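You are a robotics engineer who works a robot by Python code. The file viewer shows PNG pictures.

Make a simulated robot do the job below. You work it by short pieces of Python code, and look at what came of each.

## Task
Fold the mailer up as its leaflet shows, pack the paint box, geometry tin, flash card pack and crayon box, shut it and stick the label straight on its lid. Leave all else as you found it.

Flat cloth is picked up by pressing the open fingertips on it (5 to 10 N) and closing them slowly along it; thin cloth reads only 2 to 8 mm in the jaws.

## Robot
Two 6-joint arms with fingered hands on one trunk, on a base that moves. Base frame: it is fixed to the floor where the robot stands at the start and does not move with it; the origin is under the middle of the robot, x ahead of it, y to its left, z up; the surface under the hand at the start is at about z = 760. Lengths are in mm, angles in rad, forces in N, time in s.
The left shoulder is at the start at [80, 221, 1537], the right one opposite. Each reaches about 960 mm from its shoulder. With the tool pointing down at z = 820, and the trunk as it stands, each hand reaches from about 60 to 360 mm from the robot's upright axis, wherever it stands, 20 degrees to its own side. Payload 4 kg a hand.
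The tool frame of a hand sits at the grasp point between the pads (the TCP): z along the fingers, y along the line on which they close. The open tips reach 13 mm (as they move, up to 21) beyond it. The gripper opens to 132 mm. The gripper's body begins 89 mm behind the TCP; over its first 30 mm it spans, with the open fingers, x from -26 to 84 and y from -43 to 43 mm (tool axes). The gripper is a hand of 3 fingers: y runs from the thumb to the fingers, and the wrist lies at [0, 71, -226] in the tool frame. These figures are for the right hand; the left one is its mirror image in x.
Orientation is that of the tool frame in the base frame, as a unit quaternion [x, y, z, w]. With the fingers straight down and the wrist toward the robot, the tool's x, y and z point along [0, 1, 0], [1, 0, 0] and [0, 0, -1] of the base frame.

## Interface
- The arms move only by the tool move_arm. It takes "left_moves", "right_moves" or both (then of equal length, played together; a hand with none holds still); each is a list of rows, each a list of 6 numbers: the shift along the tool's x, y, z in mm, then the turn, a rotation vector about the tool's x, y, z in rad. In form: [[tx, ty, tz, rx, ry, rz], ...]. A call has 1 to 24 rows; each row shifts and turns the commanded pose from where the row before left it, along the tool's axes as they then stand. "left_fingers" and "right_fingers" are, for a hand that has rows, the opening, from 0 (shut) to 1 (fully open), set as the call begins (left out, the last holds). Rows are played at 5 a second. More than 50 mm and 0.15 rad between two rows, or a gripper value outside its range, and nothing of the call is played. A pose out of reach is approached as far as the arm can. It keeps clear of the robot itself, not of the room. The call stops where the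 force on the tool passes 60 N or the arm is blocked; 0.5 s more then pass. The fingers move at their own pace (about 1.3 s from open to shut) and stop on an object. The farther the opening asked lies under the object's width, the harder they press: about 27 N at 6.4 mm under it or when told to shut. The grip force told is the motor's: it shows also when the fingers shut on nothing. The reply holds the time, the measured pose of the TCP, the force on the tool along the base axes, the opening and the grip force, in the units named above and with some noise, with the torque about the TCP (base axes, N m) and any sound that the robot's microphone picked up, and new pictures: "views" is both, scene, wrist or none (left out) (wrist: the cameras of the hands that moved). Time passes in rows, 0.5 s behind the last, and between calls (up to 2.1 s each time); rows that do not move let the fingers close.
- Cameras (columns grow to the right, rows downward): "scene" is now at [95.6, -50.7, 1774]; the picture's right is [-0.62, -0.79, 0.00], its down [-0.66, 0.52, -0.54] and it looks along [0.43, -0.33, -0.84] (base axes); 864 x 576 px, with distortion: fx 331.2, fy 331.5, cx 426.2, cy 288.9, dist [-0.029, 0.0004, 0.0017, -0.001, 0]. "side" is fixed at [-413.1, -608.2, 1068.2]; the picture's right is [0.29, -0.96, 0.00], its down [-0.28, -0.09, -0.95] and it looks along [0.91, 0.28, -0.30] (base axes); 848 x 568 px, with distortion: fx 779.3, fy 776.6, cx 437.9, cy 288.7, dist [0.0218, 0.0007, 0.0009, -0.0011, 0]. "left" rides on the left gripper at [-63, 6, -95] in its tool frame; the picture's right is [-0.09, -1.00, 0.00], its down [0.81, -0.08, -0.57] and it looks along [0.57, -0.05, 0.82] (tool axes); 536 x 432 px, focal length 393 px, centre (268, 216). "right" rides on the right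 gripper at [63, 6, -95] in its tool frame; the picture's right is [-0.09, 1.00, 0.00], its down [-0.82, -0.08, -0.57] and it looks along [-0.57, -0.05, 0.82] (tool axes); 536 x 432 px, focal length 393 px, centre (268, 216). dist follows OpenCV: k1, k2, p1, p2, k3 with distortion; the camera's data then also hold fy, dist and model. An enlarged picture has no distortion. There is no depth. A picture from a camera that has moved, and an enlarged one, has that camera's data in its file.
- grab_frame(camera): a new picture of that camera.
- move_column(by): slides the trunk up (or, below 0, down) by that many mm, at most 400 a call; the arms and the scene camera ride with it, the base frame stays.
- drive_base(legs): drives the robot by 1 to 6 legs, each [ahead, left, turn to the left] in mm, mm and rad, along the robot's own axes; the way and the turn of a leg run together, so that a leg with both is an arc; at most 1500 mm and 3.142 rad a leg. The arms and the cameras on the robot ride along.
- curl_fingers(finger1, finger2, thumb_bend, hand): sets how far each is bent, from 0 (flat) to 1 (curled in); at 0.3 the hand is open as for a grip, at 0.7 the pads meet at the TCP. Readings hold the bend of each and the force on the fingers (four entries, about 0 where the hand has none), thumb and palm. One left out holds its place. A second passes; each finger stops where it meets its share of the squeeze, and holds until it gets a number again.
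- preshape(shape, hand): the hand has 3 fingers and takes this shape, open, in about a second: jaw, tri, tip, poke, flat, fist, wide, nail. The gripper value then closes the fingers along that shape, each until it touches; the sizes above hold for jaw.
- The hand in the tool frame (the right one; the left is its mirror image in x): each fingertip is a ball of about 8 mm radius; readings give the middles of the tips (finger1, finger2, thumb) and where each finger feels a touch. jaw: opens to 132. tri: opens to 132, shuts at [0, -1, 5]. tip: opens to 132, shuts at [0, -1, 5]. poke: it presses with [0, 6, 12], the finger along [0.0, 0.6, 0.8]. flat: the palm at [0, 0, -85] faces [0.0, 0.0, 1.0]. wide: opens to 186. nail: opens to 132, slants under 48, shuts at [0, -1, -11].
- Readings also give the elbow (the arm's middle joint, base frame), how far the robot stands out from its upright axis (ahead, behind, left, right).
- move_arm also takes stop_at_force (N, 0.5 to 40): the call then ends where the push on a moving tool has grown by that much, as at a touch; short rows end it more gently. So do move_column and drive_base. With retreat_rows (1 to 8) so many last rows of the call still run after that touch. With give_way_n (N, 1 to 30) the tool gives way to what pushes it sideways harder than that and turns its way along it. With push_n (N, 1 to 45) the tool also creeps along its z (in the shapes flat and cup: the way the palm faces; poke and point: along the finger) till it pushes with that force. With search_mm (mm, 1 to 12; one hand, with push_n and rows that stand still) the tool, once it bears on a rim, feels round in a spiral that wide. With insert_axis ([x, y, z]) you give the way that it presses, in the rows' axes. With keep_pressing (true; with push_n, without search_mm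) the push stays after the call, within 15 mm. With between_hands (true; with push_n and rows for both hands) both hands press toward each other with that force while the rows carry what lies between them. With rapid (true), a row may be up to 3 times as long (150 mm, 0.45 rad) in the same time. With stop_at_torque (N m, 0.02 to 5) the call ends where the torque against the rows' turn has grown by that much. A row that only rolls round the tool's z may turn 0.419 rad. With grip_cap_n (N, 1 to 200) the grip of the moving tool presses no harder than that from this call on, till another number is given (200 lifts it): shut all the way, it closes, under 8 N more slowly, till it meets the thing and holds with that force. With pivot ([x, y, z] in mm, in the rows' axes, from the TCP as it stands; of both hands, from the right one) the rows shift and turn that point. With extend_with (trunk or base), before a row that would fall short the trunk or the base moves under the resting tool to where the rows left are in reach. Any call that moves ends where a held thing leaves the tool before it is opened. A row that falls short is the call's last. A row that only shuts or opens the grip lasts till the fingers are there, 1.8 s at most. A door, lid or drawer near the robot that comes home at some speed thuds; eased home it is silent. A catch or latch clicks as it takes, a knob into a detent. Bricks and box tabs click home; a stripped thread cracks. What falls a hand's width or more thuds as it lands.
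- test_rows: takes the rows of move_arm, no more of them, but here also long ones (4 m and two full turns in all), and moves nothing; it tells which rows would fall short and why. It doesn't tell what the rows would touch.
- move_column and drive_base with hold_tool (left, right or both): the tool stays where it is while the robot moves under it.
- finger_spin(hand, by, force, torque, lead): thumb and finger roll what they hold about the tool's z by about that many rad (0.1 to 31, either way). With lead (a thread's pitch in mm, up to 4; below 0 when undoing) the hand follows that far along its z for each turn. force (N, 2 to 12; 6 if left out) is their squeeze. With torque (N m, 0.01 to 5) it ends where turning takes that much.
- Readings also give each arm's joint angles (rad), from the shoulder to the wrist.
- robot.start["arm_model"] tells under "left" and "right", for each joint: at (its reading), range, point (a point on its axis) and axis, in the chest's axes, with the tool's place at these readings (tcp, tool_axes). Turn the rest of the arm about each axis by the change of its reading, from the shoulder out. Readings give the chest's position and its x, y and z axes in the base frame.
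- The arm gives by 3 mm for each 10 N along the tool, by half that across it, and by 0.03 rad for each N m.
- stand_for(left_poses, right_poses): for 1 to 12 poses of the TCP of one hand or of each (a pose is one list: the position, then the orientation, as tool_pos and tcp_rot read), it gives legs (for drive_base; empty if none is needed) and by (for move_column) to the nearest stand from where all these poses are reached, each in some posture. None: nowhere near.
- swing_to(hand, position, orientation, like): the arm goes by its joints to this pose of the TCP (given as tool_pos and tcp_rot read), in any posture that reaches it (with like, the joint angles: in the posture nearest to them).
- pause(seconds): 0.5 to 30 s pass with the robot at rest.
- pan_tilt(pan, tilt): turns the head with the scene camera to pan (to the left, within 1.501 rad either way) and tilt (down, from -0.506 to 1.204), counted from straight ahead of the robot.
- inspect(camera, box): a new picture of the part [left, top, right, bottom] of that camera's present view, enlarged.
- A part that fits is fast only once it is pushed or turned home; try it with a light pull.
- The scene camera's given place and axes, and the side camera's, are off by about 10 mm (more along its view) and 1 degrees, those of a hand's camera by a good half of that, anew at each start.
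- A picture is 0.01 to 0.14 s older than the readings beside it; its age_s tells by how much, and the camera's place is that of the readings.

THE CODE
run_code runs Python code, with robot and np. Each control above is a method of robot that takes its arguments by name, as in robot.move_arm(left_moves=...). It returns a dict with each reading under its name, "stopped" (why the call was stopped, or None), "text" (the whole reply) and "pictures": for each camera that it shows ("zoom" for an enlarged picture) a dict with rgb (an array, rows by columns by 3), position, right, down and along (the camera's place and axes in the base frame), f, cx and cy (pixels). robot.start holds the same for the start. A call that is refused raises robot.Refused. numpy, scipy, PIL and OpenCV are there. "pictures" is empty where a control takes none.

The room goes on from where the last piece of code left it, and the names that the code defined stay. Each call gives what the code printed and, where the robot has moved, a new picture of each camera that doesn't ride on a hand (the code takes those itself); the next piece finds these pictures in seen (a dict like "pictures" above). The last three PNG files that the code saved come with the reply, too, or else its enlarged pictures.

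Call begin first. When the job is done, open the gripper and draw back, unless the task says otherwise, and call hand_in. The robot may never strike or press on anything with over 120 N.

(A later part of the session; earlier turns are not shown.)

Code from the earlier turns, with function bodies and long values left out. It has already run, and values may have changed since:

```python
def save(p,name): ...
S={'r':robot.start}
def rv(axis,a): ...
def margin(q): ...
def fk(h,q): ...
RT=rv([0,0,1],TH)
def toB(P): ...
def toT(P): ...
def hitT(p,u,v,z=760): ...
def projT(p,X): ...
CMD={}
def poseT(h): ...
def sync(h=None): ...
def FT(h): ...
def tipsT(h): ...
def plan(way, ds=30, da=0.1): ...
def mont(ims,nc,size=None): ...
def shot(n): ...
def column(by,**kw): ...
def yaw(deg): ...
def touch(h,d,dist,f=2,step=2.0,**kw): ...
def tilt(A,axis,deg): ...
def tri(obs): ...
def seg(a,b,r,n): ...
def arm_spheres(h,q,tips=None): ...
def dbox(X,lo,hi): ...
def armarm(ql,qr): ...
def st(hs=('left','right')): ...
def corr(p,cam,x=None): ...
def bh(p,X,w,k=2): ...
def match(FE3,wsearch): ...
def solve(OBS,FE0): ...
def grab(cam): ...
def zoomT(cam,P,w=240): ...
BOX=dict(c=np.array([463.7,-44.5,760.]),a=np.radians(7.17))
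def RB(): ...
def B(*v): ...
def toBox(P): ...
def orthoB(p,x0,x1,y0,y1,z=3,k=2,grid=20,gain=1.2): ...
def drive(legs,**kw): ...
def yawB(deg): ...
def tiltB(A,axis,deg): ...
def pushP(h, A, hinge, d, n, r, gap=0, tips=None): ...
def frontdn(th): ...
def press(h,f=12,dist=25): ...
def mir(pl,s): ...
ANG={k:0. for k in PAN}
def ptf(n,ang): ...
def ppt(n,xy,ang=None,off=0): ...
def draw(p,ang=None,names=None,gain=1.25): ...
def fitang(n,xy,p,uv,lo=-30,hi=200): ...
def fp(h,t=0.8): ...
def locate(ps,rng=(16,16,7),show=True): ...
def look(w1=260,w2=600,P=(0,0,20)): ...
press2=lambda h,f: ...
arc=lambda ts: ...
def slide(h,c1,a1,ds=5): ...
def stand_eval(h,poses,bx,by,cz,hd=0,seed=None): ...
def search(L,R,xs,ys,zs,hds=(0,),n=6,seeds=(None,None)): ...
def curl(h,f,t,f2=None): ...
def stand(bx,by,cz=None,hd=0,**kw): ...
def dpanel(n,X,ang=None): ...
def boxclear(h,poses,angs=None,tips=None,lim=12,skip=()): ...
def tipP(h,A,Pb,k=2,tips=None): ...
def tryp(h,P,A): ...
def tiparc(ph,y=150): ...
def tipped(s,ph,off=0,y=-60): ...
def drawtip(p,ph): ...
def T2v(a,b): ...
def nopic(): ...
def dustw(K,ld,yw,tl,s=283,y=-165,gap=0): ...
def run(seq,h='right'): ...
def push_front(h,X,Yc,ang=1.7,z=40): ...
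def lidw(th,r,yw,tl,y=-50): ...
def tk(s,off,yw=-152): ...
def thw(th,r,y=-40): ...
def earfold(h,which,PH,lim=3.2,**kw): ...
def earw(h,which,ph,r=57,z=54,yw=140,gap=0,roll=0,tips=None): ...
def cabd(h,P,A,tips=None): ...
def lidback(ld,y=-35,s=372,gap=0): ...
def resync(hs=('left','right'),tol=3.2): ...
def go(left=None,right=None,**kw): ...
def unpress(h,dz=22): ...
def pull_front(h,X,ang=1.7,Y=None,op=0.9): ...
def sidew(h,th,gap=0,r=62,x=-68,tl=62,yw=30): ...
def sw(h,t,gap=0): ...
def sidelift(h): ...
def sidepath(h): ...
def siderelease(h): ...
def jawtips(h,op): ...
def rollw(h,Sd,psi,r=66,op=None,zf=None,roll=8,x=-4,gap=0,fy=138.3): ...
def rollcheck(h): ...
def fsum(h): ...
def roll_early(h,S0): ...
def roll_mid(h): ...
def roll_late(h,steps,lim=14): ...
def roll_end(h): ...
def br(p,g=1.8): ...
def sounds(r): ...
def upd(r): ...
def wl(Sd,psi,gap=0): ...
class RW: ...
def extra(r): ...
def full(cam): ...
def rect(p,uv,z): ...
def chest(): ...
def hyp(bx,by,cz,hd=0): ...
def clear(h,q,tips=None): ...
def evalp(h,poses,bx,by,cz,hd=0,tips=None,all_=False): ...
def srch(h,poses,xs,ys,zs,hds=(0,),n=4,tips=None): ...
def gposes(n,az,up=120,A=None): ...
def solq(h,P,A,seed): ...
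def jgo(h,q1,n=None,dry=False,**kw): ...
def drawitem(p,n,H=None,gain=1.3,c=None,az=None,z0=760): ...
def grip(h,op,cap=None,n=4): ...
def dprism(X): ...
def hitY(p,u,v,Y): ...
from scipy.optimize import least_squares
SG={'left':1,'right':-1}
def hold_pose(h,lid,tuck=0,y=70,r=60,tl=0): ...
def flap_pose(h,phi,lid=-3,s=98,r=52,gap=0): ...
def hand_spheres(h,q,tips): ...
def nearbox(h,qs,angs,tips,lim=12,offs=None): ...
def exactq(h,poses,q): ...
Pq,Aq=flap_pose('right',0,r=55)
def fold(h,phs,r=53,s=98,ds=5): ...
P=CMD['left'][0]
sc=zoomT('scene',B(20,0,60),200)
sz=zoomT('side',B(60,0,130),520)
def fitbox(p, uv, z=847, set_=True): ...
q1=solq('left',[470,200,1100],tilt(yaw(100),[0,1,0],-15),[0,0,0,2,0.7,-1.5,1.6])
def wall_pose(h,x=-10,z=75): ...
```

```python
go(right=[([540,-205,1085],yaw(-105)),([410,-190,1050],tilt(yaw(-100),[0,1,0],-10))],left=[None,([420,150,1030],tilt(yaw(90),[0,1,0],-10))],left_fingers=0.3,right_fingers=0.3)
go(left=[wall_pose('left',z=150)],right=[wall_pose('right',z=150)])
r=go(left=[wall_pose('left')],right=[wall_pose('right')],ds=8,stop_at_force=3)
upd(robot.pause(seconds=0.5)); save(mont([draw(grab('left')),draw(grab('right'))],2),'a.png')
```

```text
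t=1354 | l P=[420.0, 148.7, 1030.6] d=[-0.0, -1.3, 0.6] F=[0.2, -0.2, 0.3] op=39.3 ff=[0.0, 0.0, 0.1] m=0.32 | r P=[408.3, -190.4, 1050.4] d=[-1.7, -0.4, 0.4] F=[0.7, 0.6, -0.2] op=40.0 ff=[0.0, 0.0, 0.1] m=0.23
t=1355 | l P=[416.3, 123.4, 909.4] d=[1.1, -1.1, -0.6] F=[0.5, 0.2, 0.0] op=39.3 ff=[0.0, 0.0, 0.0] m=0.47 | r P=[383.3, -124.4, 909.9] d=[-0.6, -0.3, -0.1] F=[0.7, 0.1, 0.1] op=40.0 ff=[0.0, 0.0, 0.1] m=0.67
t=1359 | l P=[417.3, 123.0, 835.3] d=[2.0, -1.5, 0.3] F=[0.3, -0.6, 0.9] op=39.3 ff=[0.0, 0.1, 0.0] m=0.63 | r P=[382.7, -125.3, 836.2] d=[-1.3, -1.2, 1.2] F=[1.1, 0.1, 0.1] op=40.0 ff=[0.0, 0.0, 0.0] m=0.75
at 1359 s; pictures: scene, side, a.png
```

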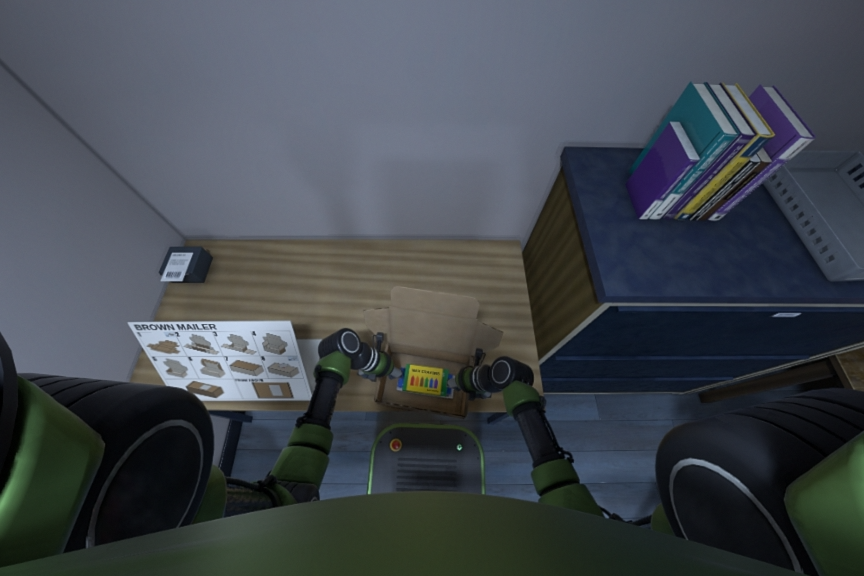

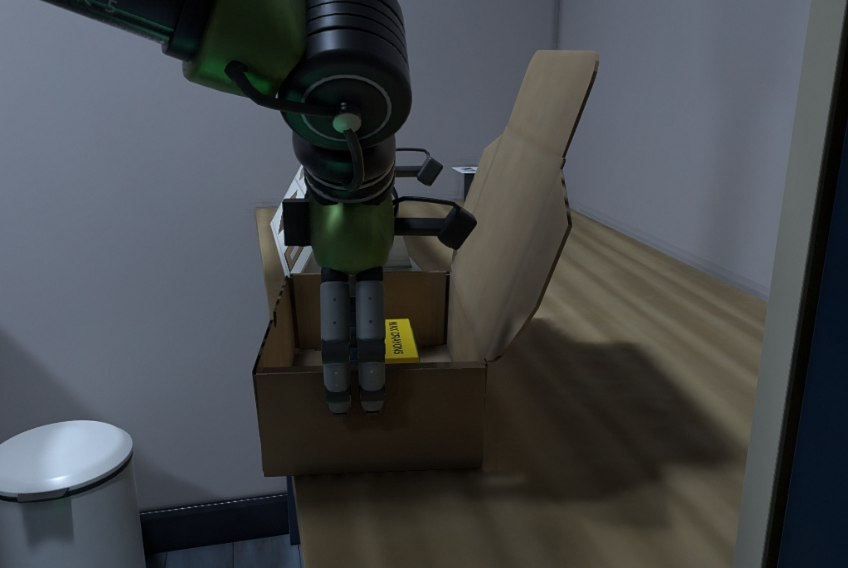

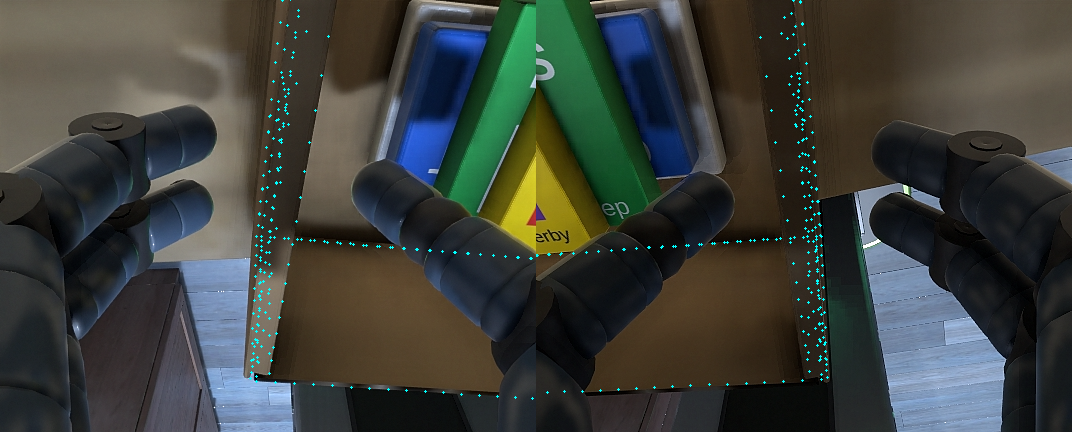

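```python
go(left=[CMD['left'][0]+[-1,3,0]],quiet=True)
r=upd(robot.move_arm(left_moves=[[0]*6]*6,right_moves=[[0]*6]*6,left_fingers=0.0,right_fingers=0.0,grip_cap_n=9)); extra(r); st()
c0=BOX['c'].copy(); a0=BOX['a']; c1=np.array([445,-5,760.]); a1=np.radians(1.7)
W={h:[] for h in SG}
for t in (0.33,0.66,1.0):
    R=rv([0,0,1],(a1-a0)*t)
    for h in SG: W[h].append((c0+(c1-c0)*t+R@(CMD[h][0]-c0),R@CMD[h][1]))
go(**W,ds=4); BOX['c']=c1; BOX['a']=a1
r=upd(robot.move_arm(left_moves=[[0]*6]*4,right_moves=[[0]*6]*4,left_fingers=0.3,right_fingers=0.3)); extra(r)
go(left=[CMD['left'][0]+[-15,0,70]],right=[CMD['right'][0]+[-15,0,70]],ds=10)
go(left=[CMD['left'][0]+[-10,50,50]],right=[CMD['right'][0]+[-10,-60,50]],ds=20)
sc=zoomT('scene',B(20,0,60),200); sz=zoomT('side',B(60,0,130),520); save(draw(sc),'a.png'); save(draw(sz),'b.png')
```

```text
t=1363 | l P=[415.9, 126.4, 834.7] d=[1.7, -1.2, -0.3] F=[0.4, -0.8, -0.1] op=4.4 ff=[5.9, 3.3, 9.5] m=0.63 | r P=[383.5, -123.7, 835.2] d=[-0.5, 0.4, 0.2] F=[-0.6, 0.7, 0.0] op=4.6 ff=[5.0, 4.2, 9.5] m=0.75
t=1367 | l P=[430.7, 123.0, 835.4] d=[0.8, 0.3, 0.4] F=[-0.1, 0.0, -0.3] op=4.4 ff=[6.1, 4.2, 9.1] m=0.73 | r P=[438.6, -130.4, 835.8] d=[-0.1, 0.1, 0.8] F=[-0.4, -1.0, -0.5] op=4.6 ff=[5.3, 4.5, 8.7] m=0.75
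t=1371 | l P=[414.2, 122.7, 905.0] d=[-0.6, -0.1, 0.0] F=[0.3, -1.3, 0.0] op=39.3 ff=[0.0, 0.0, 0.0] m=0.59 | r P=[421.1, -131.1, 908.1] d=[-2.6, -0.5, 3.1] F=[-0.6, 0.6, -0.1] op=38.7 ff=[0.1, 0.0, 0.0] m=0.61
[resync right 4.3 mm 0.005]
t=1373 | l P=[404.7, 171.7, 954.7] d=[-0.1, -1.0, -0.3] F=[0.1, -0.0, 0.6] op=39.3 ff=[0.0, 0.0, 0.1] m=0.34 | r P=[415.1, -189.9, 953.9] d=[1.4, 0.6, -1.1] F=[0.0, 0.4, 0.6] op=38.7 ff=[0.0, 0.0, 0.0] m=0.35
at 1373 s; pictures: scene, side, a.png, b.png
```

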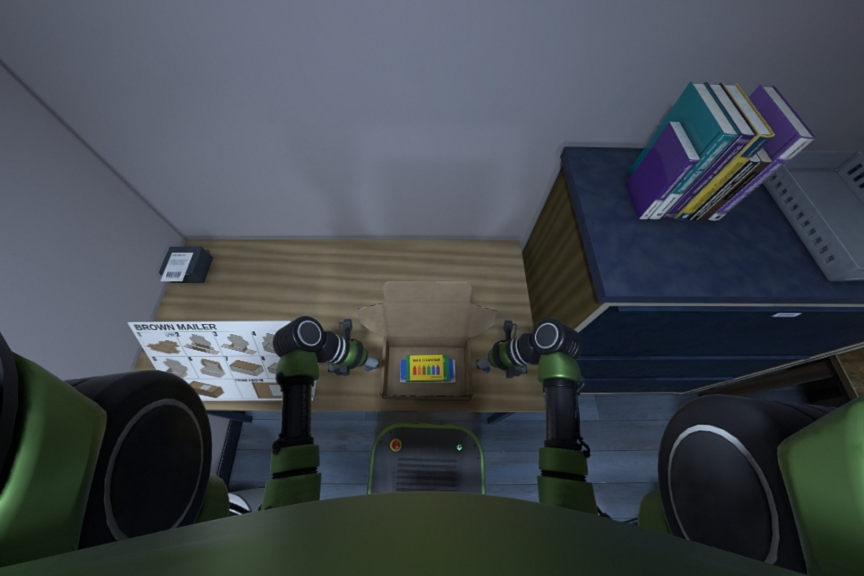

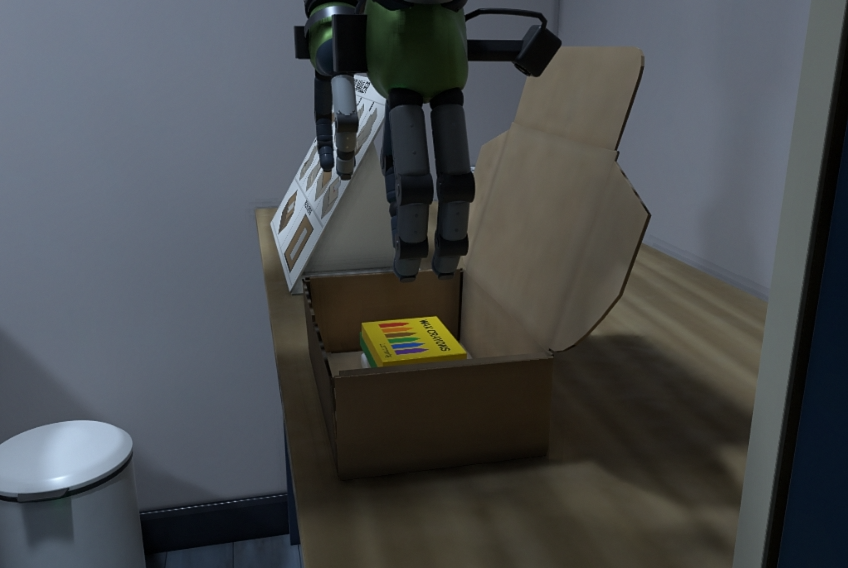

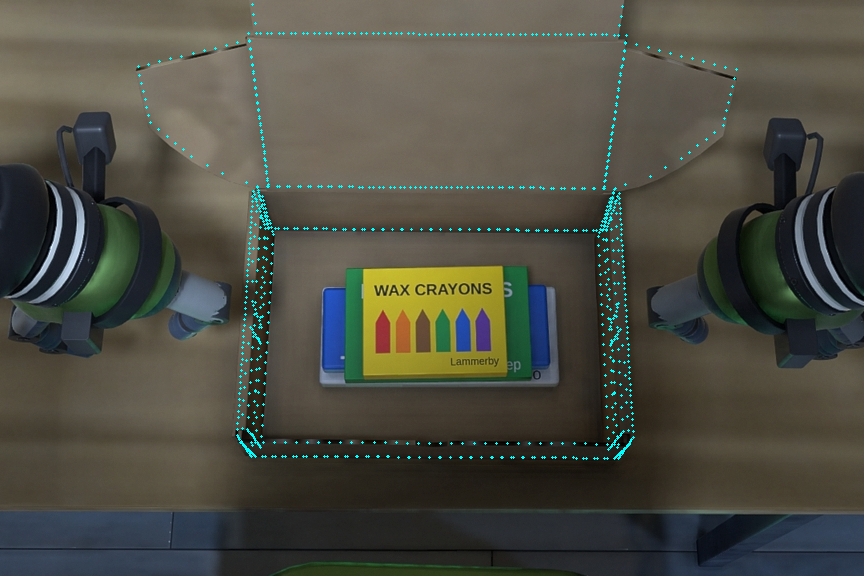

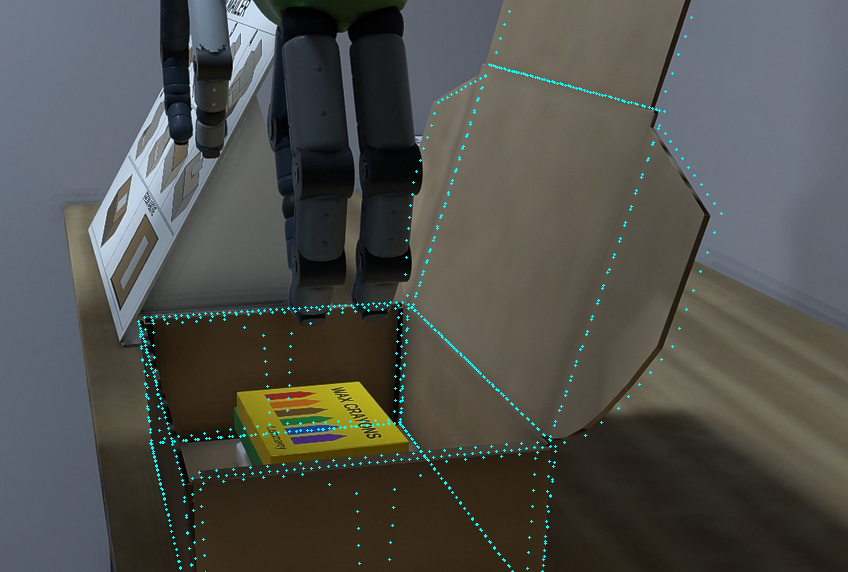

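```python
BOX['c']=np.array([443.5,-4.5,760.]); ANG.update(lid=-13.5,DR=5,DL=0)
LIDP=([0,20,45,70,90,110,135],[-13.5,-9,-5,-8,-13,-19,-26])
def fpose(h,phi,s=85,r=52,gap=0,lid=None): return flap_pose(h,phi,np.interp(phi,*LIDP) if lid is None else lid,s,r,gap)
def stack_pose(h,z=75):
    sg=SG[h]; A=yawB(sg*105)@rv([1,0,0],np.radians(8)); return (B(-8,sg*20,z),A)
for h,o in (('right','left'),('left','right')):
    ph=[0,20,45,70,90,110,133]; ps=[fpose(h,p) for p in ph]; hp=[stack_pose(o)]
    qs=exactq(h,ps,np.array(S['r'][h+'_joint angles'])); qo=exactq(o,hp,np.array(S['r'][o+'_joint angles']))
    print(h,'margin',min(margin(q) for q in qs).round(2),margin(qo[0]).round(2),{k:round(min(clear(h,q)[k] for q in qs)) for k in('leaf','cab')})
    print(nearbox(h,qs,[{'lid':np.interp(p,*LIDP),'DL' if h=='left' else 'DR':p} for p in ph],jawtips(h,0),10))
    print(' end',nearbox(h,qs[-1:],[{'lid':-25,'DL' if h=='left' else 'DR':133}],jawtips(h,0),10))
    print(' holder',nearbox(o,qo,[{'lid':0,'DL':90,'DR':90}],jawtips(o,0),25))
    print([round(armarm(q,qo[0]) if h=='left' else armarm(qo[0],q)) for q in qs])
```

```text
right margin 0.45 0.89 {'leaf': 412, 'cab': 55}
{'th:lid': (8, 0), 'kt:lid': (-3, 0), 'palm:tuck': (2, 0), 'th:tuck': (9, 0), 'f1:DR': (8, 0), 'f2:DR': (-9, 0), 'th:DR': (-7, 3), 'k2:DR': (0, 0), 'm2:DR': (-8, 0), 'kt:DR': (-12, 2), 'mt:DR': (-10, 4)}
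 end {'f2:DR': (5, 0), 'th:DR': (-2, 0), 'mt:DR': (1, 0)}
 holder {'cam:lid': (18, 0)}
[166, 157, 142, 127, 116, 108, 95]
left margin 0.43 0.92 {'leaf': 97, 'cab': 425}
{'th:lid': (8, 0), 'kt:lid': (-3, 0), 'palm:tuck': (2, 0), 'th:tuck': (9, 0), 'f1:DL': (8, 0), 'f2:DL': (-9, 0), 'th:DL': (-7, 3), 'k2:DL': (0, 0), 'm2:DL': (-8, 0), 'kt:DL': (-12, 2), 'mt:DL': (-10, 4)}
 end {'f2:DL': (5, 0), 'th:DL': (-2, 0), 'mt:DL': (1, 0)}
 holder {'cam:lid': (18, 0)}
[165, 157, 141, 126, 115, 107, 94]
at 1373 s; pictures: none, as the robot has not moved
```

```python
Pq,Aq=fpose('right',5,r=58)
go(left=[([425,90,940],stack_pose('left')[1]),stack_pose('left',92)],right=[([450,-200,1030],Aq),([600,-195,1030],Aq)],left_fingers=0.0,right_fingers=0.0,grip_cap_n=20)
press('left',14,25)
go(right=[Pq+[38,-3,0]],ds=15)
def fold(h,phs,ds=5,**k):
    for p in phs:
        kk=dict(r=np.interp(p,[0,45,90],[58,55,52])); kk.update(k)
        go(**{h:[fpose(h,p,**kk)]},ds=ds,da=0.06,quiet=True)
        print(p,'F',FT(h),S['r'][h+'_finger forces'],'hold',FT('left' if h=='right' else 'right'))
fold('right',[5,20,45])
sc=zoomT('scene',B(60,-60,120),170); save(draw(sc,{'DR':45,'lid':-5},['lid','DR','SR','K']),'a.png')
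```

```text
t=1375 | l P=[437.2, 15.6, 851.9] d=[2.3, 0.4, -0.1] F=[-0.6, -0.1, -0.2] op=0.0 ff=[0.1, 0.0, 0.1] m=0.86 | r P=[601.7, -194.2, 1027.5] d=[1.7, 0.8, -2.5] F=[0.6, 0.6, -0.5] op=0.0 ff=[0.1, 0.0, 0.0] m=0.21
  !! time_s: 1378.4 []
t=1382 | l P=[436.7, 14.7, 833.0] d=[0.9, -1.3, 5.9] F=[-0.0, -0.1, 13.9] op=0.0 ff=[0.0, 0.0, 0.0] m=0.88
t=1384 | r P=[613.2, -172.2, 928.5] d=[0.8, 1.2, -1.6] F=[0.0, 0.0, -0.8] op=0.0 ff=[0.0, 0.0, 0.0] m=0.47
5 F [0.24 0.44 0.8 ] [0.1, 0.4, 0.0, 0.0, 0.2, 0.0] hold [-0.18  0.9  13.2 ]
20 F [ 1.42 -0.33 -0.8 ] [0.1, 1.3, 0.1, 0.0, 0.0, 0.0] hold [-0.7   0.39 13.1 ]
45 F [ 1.48 -1.05  0.4 ] [0.0, 1.9, 0.1, 0.1, 0.0, 0.1] hold [-0.51  0.51 12.8 ]
at 1390 s; pictures: scene, side, a.png
```

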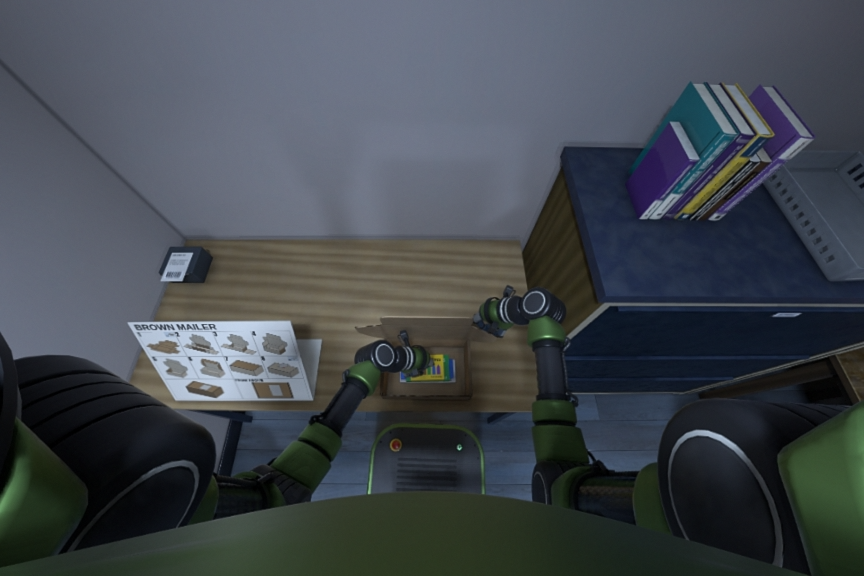

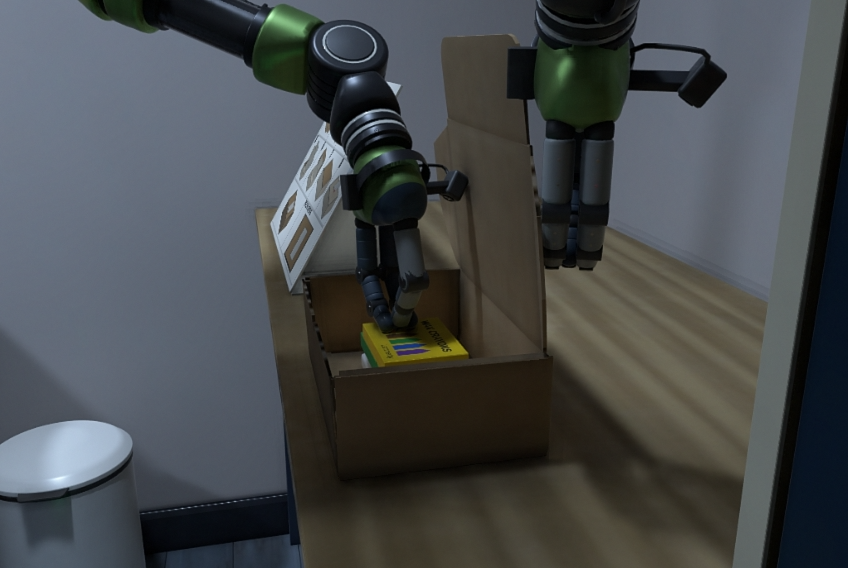

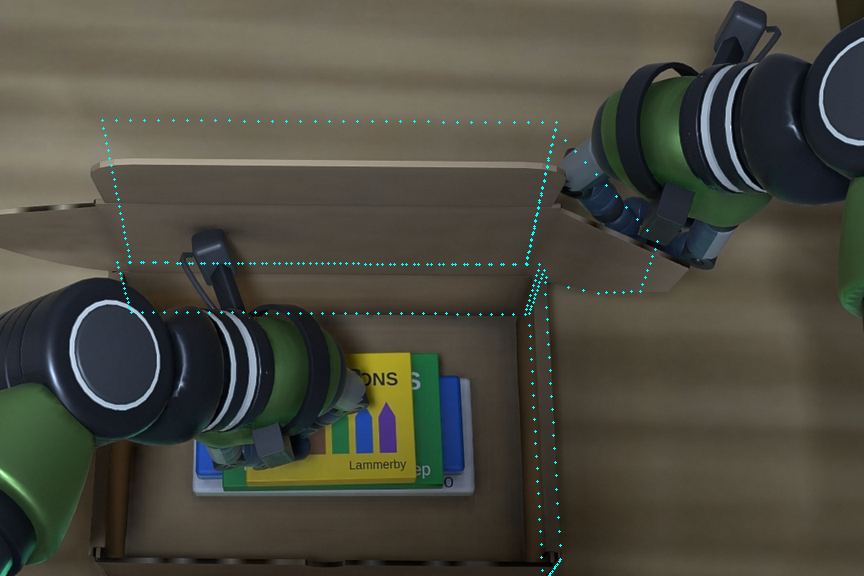

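```python
def fit2(obs,names,x0,fixed=None):
    def f(x):
        a=dict(ANG); a.update(fixed or {}); a.update(zip(names,x))
        return np.concatenate([projT(p,B(ppt(n,xy,a)))[0]-uv for p,n,xy,uv in obs])
    s=least_squares(f,x0); print(dict(zip(names,s.x.round(1))),'res',s.fun.round(0)); return dict(zip(names,s.x))
fit2([(sc,'lid',(325.5,-118),(556,205)),(sc,'lid',(325.5,118),(100,203)),(sc,'DR',(293,-190),(690,268))],['lid','DR'],[5,20],{'K':90})
ANG['K']=90
LIDP=([0,20,45,60,75,90,110,135],[-13.5,6,7,4,-2,-9,-18,-27])
fold('right',[35,50,62,72])
sc=zoomT('scene',B(60,-60,120),170); save(draw(sc,{'DR':72,'lid':-1},['lid','DR','SR','K']),'a.png')
```

```text
{'lid': np.float64(7.1), 'DR': np.float64(19.6)} res [ 6.  0. -5.  0. -4. -1.]
35 F [ 3.28 -0.68  0.9 ] [0.1, 0.1, 0.0, 0.1, 0.0, 0.1] hold [-1.53 -0.29 11.6 ]
50 F [ 5.27 -4.52  0.7 ] [0.1, 0.0, 0.0, 0.0, 5.7, 0.0] hold [-3.97  1.29 13.2 ]
62 F [ 5.49 -9.68  0.  ] [0.0, 0.0, 0.0, 0.0, 9.5, 0.0] hold [-6.74  4.54 14.2 ]
72 F [  5.12 -11.99  -0.9 ] [0.1, 0.0, 0.0, 0.0, 11.0, 0.0] hold [-5.72  6.38 16.8 ]
at 1395 s; pictures: scene, side, a.png
```

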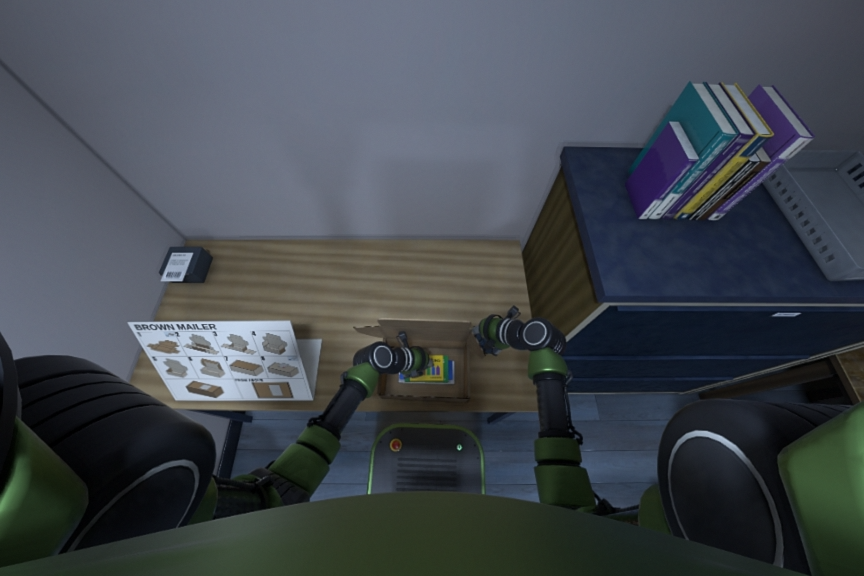

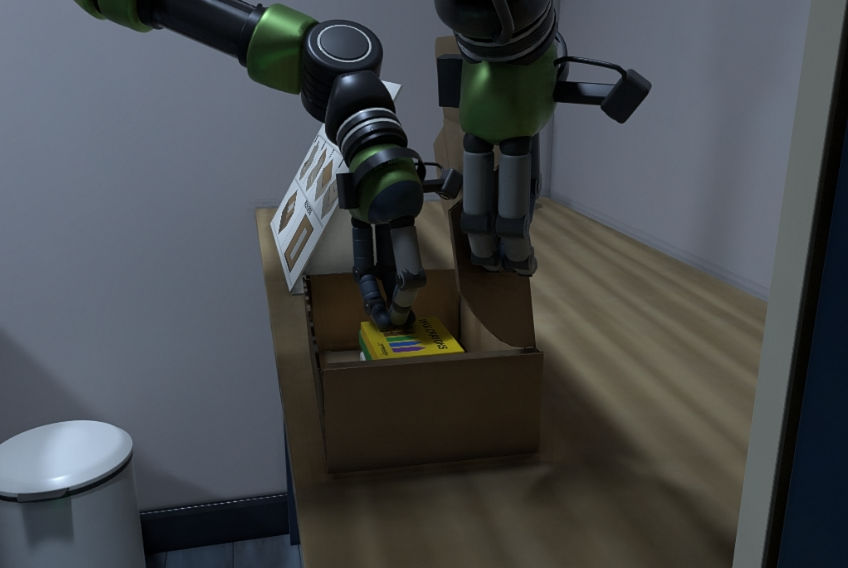

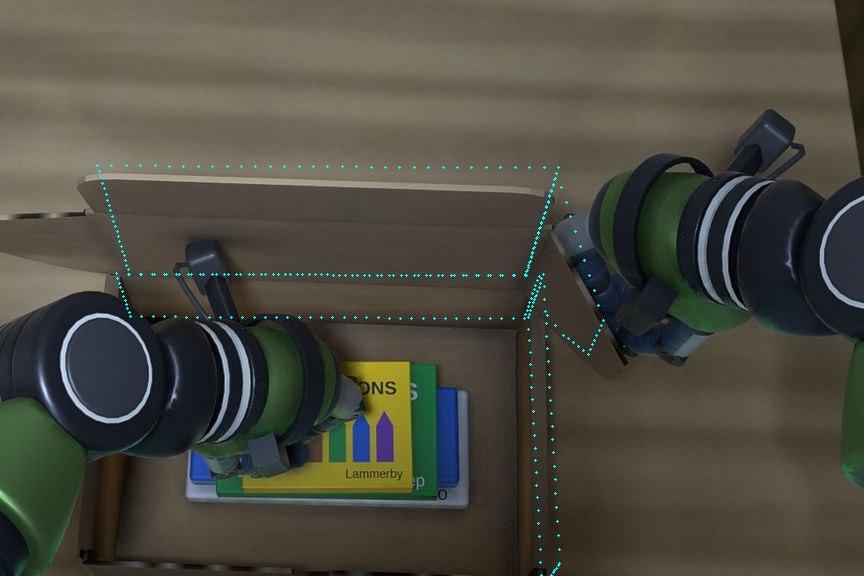

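```python
go(right=[CMD['right'][0]+[12,-14,0]],ds=4); go(right=[CMD['right'][0]+[22,-22,0]],ds=6); st()
def hand_spheres(h,q,tips):
    sp=arm_spheres(h,q,tips); P,A=fk(h,q); P=toT(P); A=RT.T@A; s=1 if h=='right' else -1; ex=[]
    for t,x in zip(tips,(s*12,-s*12,0)):
        sg=np.sign(t[1]); k=sg*(48+0.3*(abs(t[1])-8)); ex.append(np.r_[P+A@np.array([x,k,-47.]),11]); ex.append(np.r_[P+A@np.array([x,(k+t[1])/2+sg*1,-15.]),10])
    return np.vstack([sp,ex])
sc=zoomT('scene',B(60,-20,120),200); save(br(sc,1.3),'a.png'); sz=zoomT('side',B(60,0,130),520); save(br(sz,1.3),'b.png')
```

```text
t=1397 | r P=[499.5, -164.9, 931.5] d=[0.4, 1.1, -2.8] F=[0.8, -0.3, 0.2] op=0.0 ff=[0.0, 0.0, 0.0] m=0.77
t=1398 | r P=[522.3, -185.2, 931.2] d=[1.2, 2.7, -3.1] F=[0.5, -0.2, 0.4] op=0.0 ff=[0.1, 0.1, 0.0] m=0.80
t=1398 | l P=[436.6, 14.2, 832.4] d=[0.7, -1.8, 5.3] F=[-1.7, 0.2, 12.3] op=0.0 ff=[0.0, 0.0, 0.0] m=0.88 | r P=[522.3, -185.2, 931.2] d=[1.2, 2.7, -3.1] F=[0.5, -0.2, 0.4] op=0.0 ff=[0.1, 0.1, 0.0] m=0.80
at 1398 s; pictures: scene, side, a.png, b.png
```

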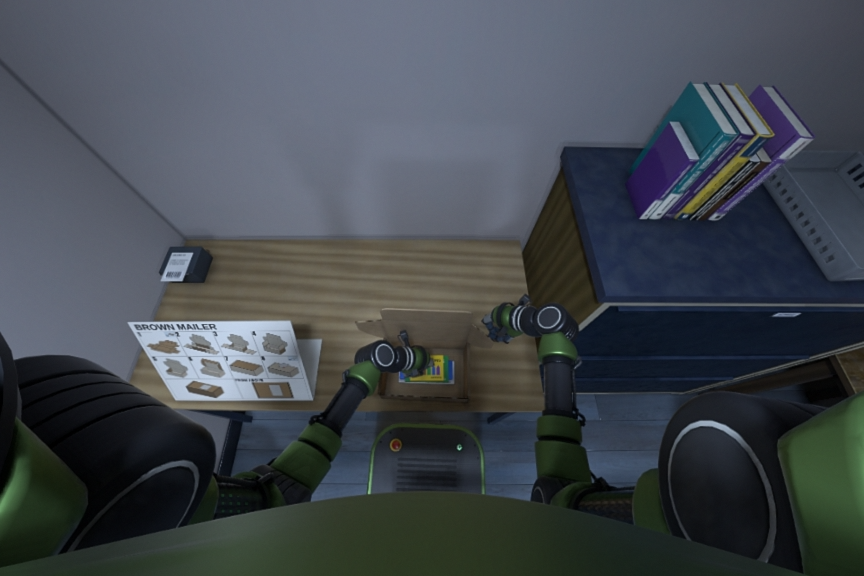

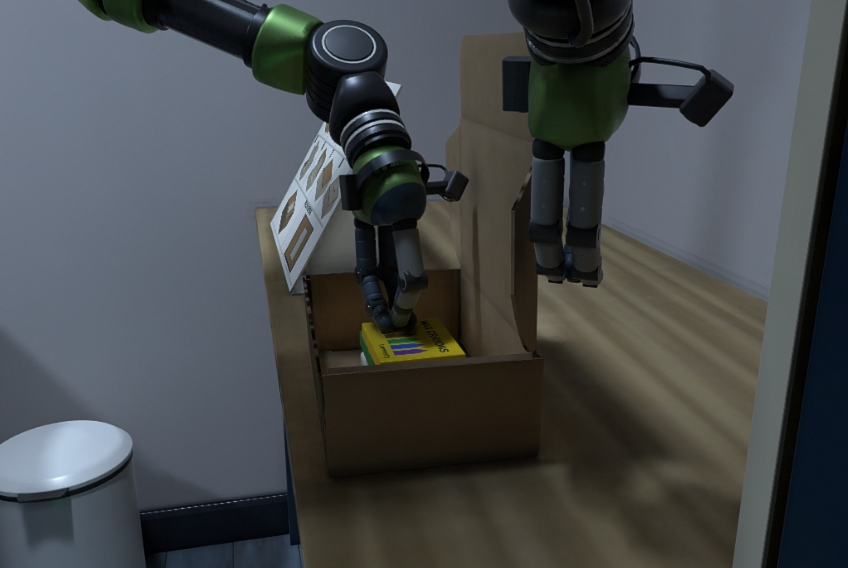

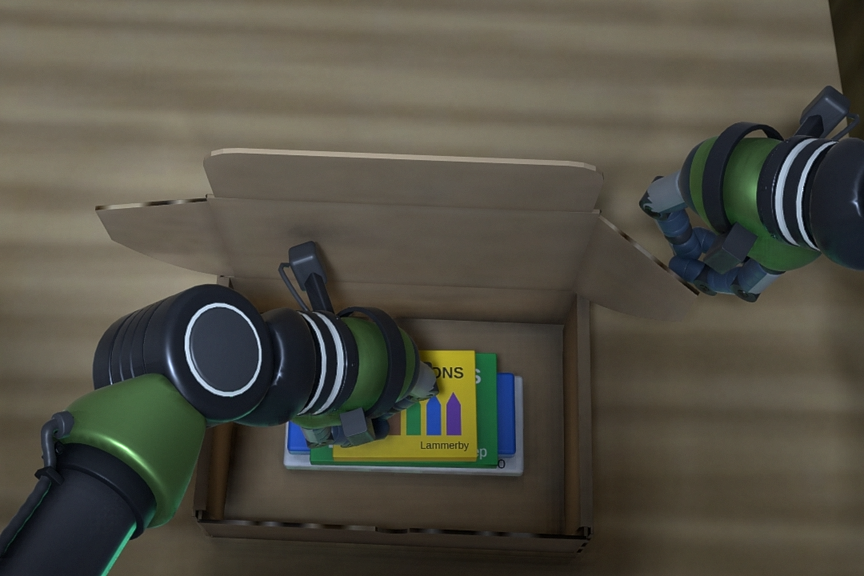

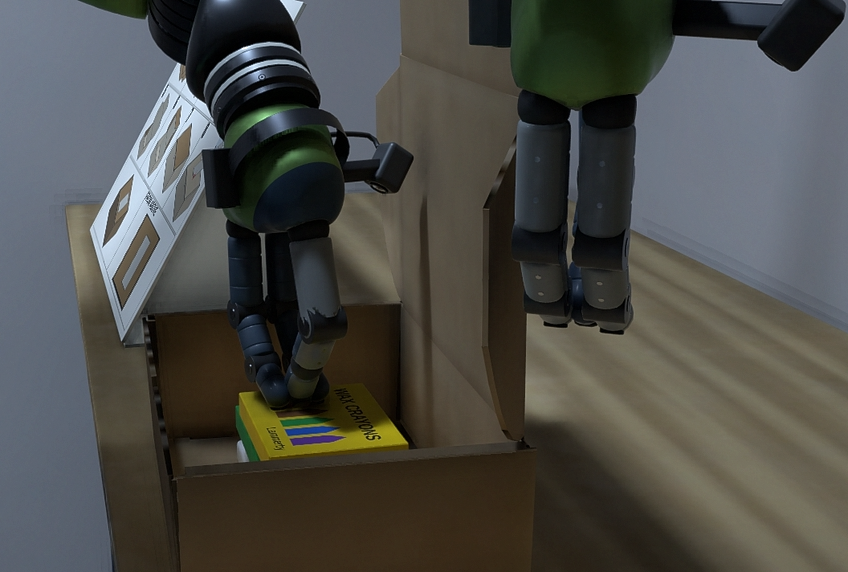

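```python
def fitall(obs,names,x0,set_=True):
    c0=BOX['c'].copy(); a0=BOX['a']
    def f(x):
        BOX['c']=np.array([x[0],x[1],760.]); BOX['a']=np.radians(x[2]); a=dict(ANG); a.update(zip(names,x[3:]))
        return np.concatenate([projT(p,B(xy if n is None else ppt(n,xy,a)))[0]-uv for p,n,xy,uv in obs])
    s=least_squares(f,[c0[0],c0[1],np.degrees(a0)]+list(x0)); f(s.x)
    print('box',s.x[:3].round(1),dict(zip(names,s.x[3:].round(1).tolist())),'res',s.fun.round(0))
    if set_: ANG.update(zip(names,s.x[3:]))
    else: BOX['c']=c0; BOX['a']=a0
fitall([(sc,None,(81,-130,87),(591,298)),(sc,None,(-81,-130,87),(592,527)),(sc,None,(-81,130,87),(196,511)),(sc,'lid',(325.5,-118),(601,209)),(sc,'lid',(325.5,118),(208,196)),
 (sc,'DR',(293,-190),(699,294)),(sc,'DL',(293,190),(96,207)),(sz,None,(-81,-130,87),(178,479)),(sz,None,(81,-130,87),(535,449)),(sz,'DR',(293,-190),(486,209)),(sz,'DR',(236,-190),(486,346))],['K','lid','DR','DL'],[89,0,30,0])
def fpose(h,phi,s=85,r=50,gap=0,lid=None):
    sg=SG[h]; n='DL' if sg>0 else 'DR'; a=dict(ANG); a.update({'lid':np.interp(phi,*LIDP) if lid is None else lid,n:phi})
    H=ppt(n,(165.5+s,sg*118),a); d=ppt(n,(165.5+s,sg*119),a)-H; m=ppt(n,(165.5+s,sg*118),a,off=-1)-H
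    ps=np.interp(phi,[0,70,90,135],[0,66,74,76]); lean=np.interp(phi,[0,45,90,135],[6,12,20,40])
    mh=RB()@np.r_[m[:2],0]; mh/=np.linalg.norm(mh)
    A=rv(np.cross([0,0,1],mh),np.radians(lean))@yawB(sg*(90+ps))
    return pushP(h,A,H,d,m,r,gap,jawtips(h,0.0)),A
ANG['K']=89
LIDP=([0,20,45,60,75,90,110,135],[-3,4,6,4,0,-6,-14,-22])
h,o='right','left'
ph=[30,45,60,75,90,110,133]; ps=[fpose(h,p) for p in ph]
qs=exactq(h,ps,np.array(S['r'][h+'_joint angles'])); qo=np.array(S['r'][o+'_joint angles'])
print(h,'margin',[margin(q).round(2) for q in qs],{k:round(min(clear(h,q)[k] for q in qs)) for k in('leaf','cab')},qs[-1])
for p,q in zip(ph,qs): print(p,nearbox(h,[q],[{'lid':np.interp(p,*LIDP),'DR':p}],jawtips(h,0),10))
print([round(armarm(qo,q)) for q in qs])
```

```text
box [441.1  -2.1  -0.4] {'K': 88.7, 'lid': 4.4, 'DR': 32.2, 'DL': -0.4} res [  0. -10.   4.   2.  -2.   1.   2.   2.   1.  -0.  -2.  -2.   4.   1.
  -1.  -7.  -4.  -3.  -1.  -2.   1.  -0.]
right margin [np.float64(0.63), np.float64(0.77), np.float64(0.56), np.float64(0.37), np.float64(0.27), np.float64(0.5), np.float64(0.69)] {'leaf': 411, 'cab': 53} [-0.13 -0.46  0.    1.71  1.7  -0.32  1.73]
30 {'f2:DR': (-2, 0), 'th:DR': (9, 0), 'm2:DR': (3, 0)}
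45 {'f2:DR': (-2, 0), 'th:DR': (9, 0), 'm2:DR': (4, 0)}
60 {'f2:DR': (-2, 0), 'th:DR': (9, 0), 'm2:DR': (5, 0)}
75 {'f2:DR': (-2, 0), 'th:DR': (8, 0), 'm2:DR': (6, 0)}
90 {'f2:DR': (-2, 0), 'th:DR': (5, 0), 'mt:DR': (6, 0)}
110 {'f2:DR': (-2, 0), 'th:DR': (-1, 0), 'kt:DR': (8, 0), 'mt:DR': (0, 0)}
133 {'f1:DR': (9, 0), 'f2:DR': (1, 0), 'th:DR': (-2, 0), 'mt:DR': (3, 0)}
[151, 142, 133, 123, 113, 97, 85]
at 1398 s; pictures: none, as the robot has not moved
```

```python
def fold(h,phs,ds=5,fmax=6,**k):
    for p in phs:
        r=go(**{h:[fpose(h,p,**k)]},ds=ds,da=0.06,quiet=True)
        print(p,'F',FT(h),S['r'][h+'_finger forces'],'hold',FT('left' if h=='right' else 'right'))
        if np.linalg.norm(FT(h))>fmax or r['stopped']: print('STOP'); return False
    return True
go(right=[fpose('right',32,gap=8,lid=3)],ds=6,da=0.06)
fold('right',[38,48,58,68,78,88])
sc=zoomT('scene',B(60,-40,120),170); save(draw(sc,{'DR':88,'lid':-5},['lid','DR','SR','K']),'a.png')
```

```text
[resync right 4.3 mm 0.007]
t=1400 | r P=[524.0, -173.1, 934.1] d=[-0.2, -1.0, 2.2] F=[0.2, -0.5, -0.4] op=0.0 ff=[0.1, 0.0, 0.0] m=0.64
38 F [ 0.56 -0.43  0.2 ] [0.1, 0.0, 0.0, 0.0, 0.1, 0.0] hold [-0.75 -0.73 12.  ]
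48 F [ 0.96 -1.56 -0.2 ] [0.0, 0.0, 0.0, 0.0, 0.1, 0.0] hold [-0.43  0.47 11.6 ]
[resync right 3.1 mm 0.006]
58 F [ 0.97 -2.37 -0.2 ] [0.1, 0.1, 0.1, 0.1, 0.0, 0.0] hold [-1.44  0.91 12.3 ]
68 F [ 1.17 -3.05 -0.5 ] [0.0, 0.1, 0.0, 0.0, 0.0, 0.0] hold [-1.69  0.25 12.2 ]
78 F [ 0.44 -3.33 -1.3 ] [0.0, 0.0, 0.0, 0.0, 0.0, 0.0] hold [-0.76  1.11 12.3 ]
88 F [-1.14 -3.71 -1.4 ] [0.0, 0.0, 0.0, 0.1, 0.0, 0.0] hold [-0.65  0.48 12.1 ]
at 1408 s; pictures: scene, side, a.png
```

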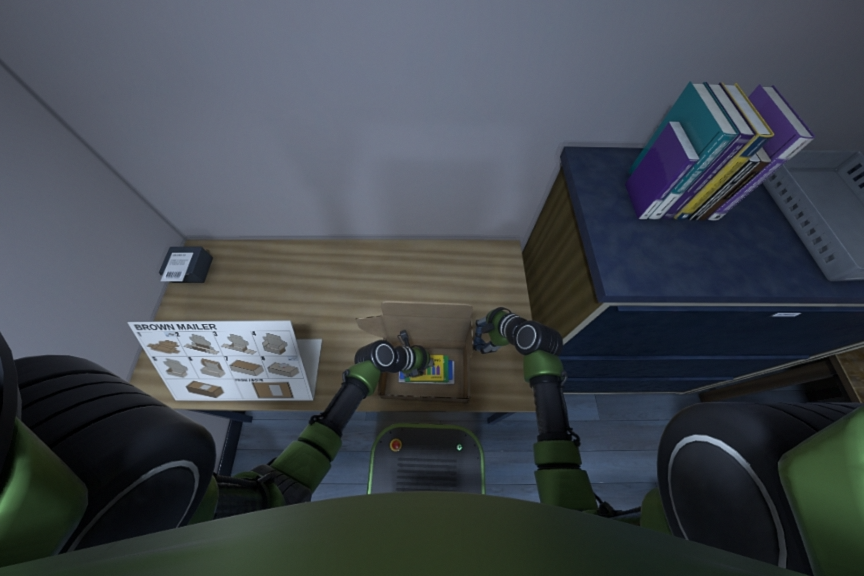

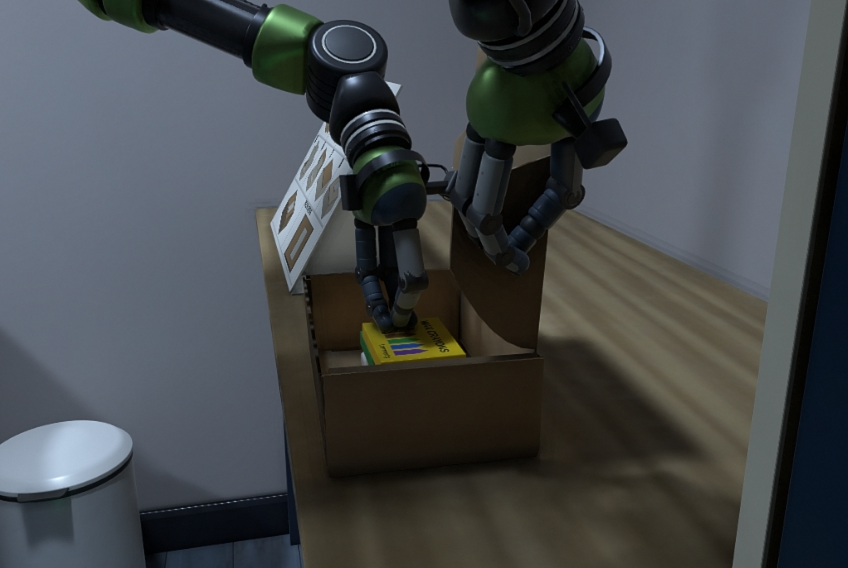

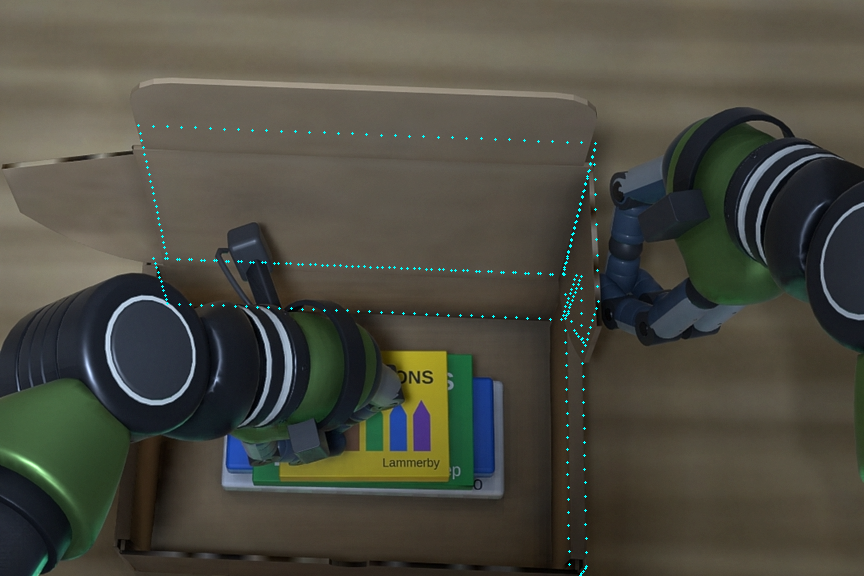

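```python
LIDP=([0,20,45,60,75,90,110,135],[-3,4,6,4,2,-1,-9,-19])
fold('right',[98,108,118,128],r=45)
sc=zoomT('scene',B(60,-40,120),170); save(draw(sc,{'DR':128,'lid':-16},['lid','DR','SR','K']),'a.png')
```

```text
98 F [ 0.31 -3.15 -0.3 ] [0.0, 0.0, 0.0, 0.0, 0.0, 0.1] hold [ 0.05  0.09 12.  ]
108 F [-0.49 -1.9   0.  ] [0.1, 0.1, 0.1, 0.0, 0.1, 0.0] hold [-0.63  0.92 11.8 ]
118 F [-0.78 -3.46 -0.5 ] [0.0, 0.0, 0.0, 0.0, 0.0, 0.0] hold [ 0.22  1.02 11.7 ]
128 F [-0.84 -2.96  1.1 ] [0.0, 0.0, 0.0, 0.0, 0.0, 0.1] hold [ 0.38  0.48 11.2 ]
at 1415 s; pictures: scene, side, a.png
```

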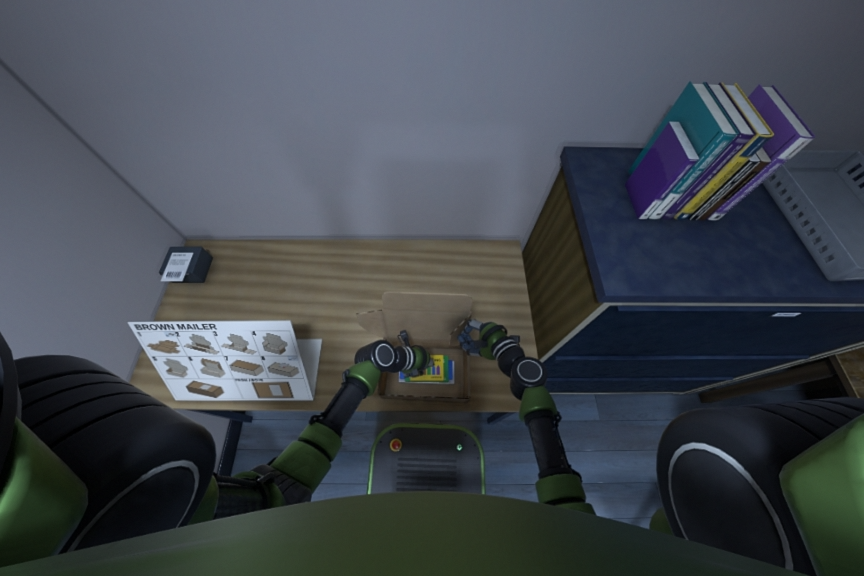

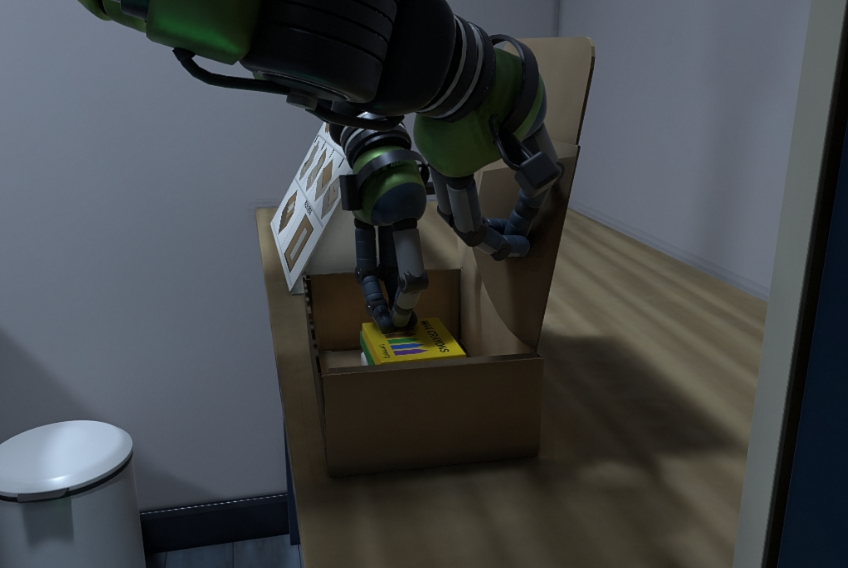

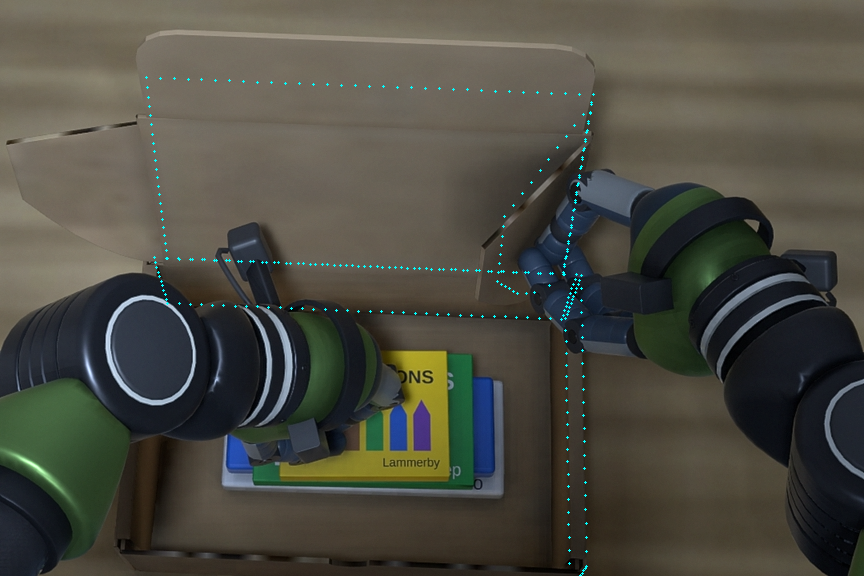

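```python
fit2([(sc,'lid',(325.5,-118),(591,131)),(sc,'lid',(325.5,118),(137,114)),(sc,'DR',(293,-190),(483,248))],['lid','DR'],[-7,130])
fold('right',[112,98,85],r=45,ds=8)
go(right=[CMD['right'][0]+[0,-30,0]],ds=8)
sc=zoomT('scene',B(60,-40,120),170); save(br(sc,1.3),'a.png')
```

```text
{'lid': np.float64(-6.8), 'DR': np.float64(137.7)} res [ 4.  3.  3.  2.  5. -5.]
112 F [-0.65  0.48 -0.1 ] [0.0, 0.0, 0.1, 0.0, 0.0, 0.1] hold [ 0.47  0.43 12.4 ]
98 F [ 0.89 -0.04  0.5 ] [0.0, 0.0, 0.1, 0.0, 0.0, 0.1] hold [ 0.57 -1.23 10.7 ]
85 F [ 0.08 -0.27  0.5 ] [0.0, 0.0, 0.0, 0.0, 0.0, 0.0] hold [-0.01 -1.25 11.6 ]
t=1424 | r P=[490.7, -171.1, 930.9] d=[-1.0, 2.8, -0.9] F=[-0.3, 0.9, -0.3] op=0.0 ff=[0.0, 0.1, 0.0] m=0.41
at 1424 s; pictures: scene, side, a.png
```

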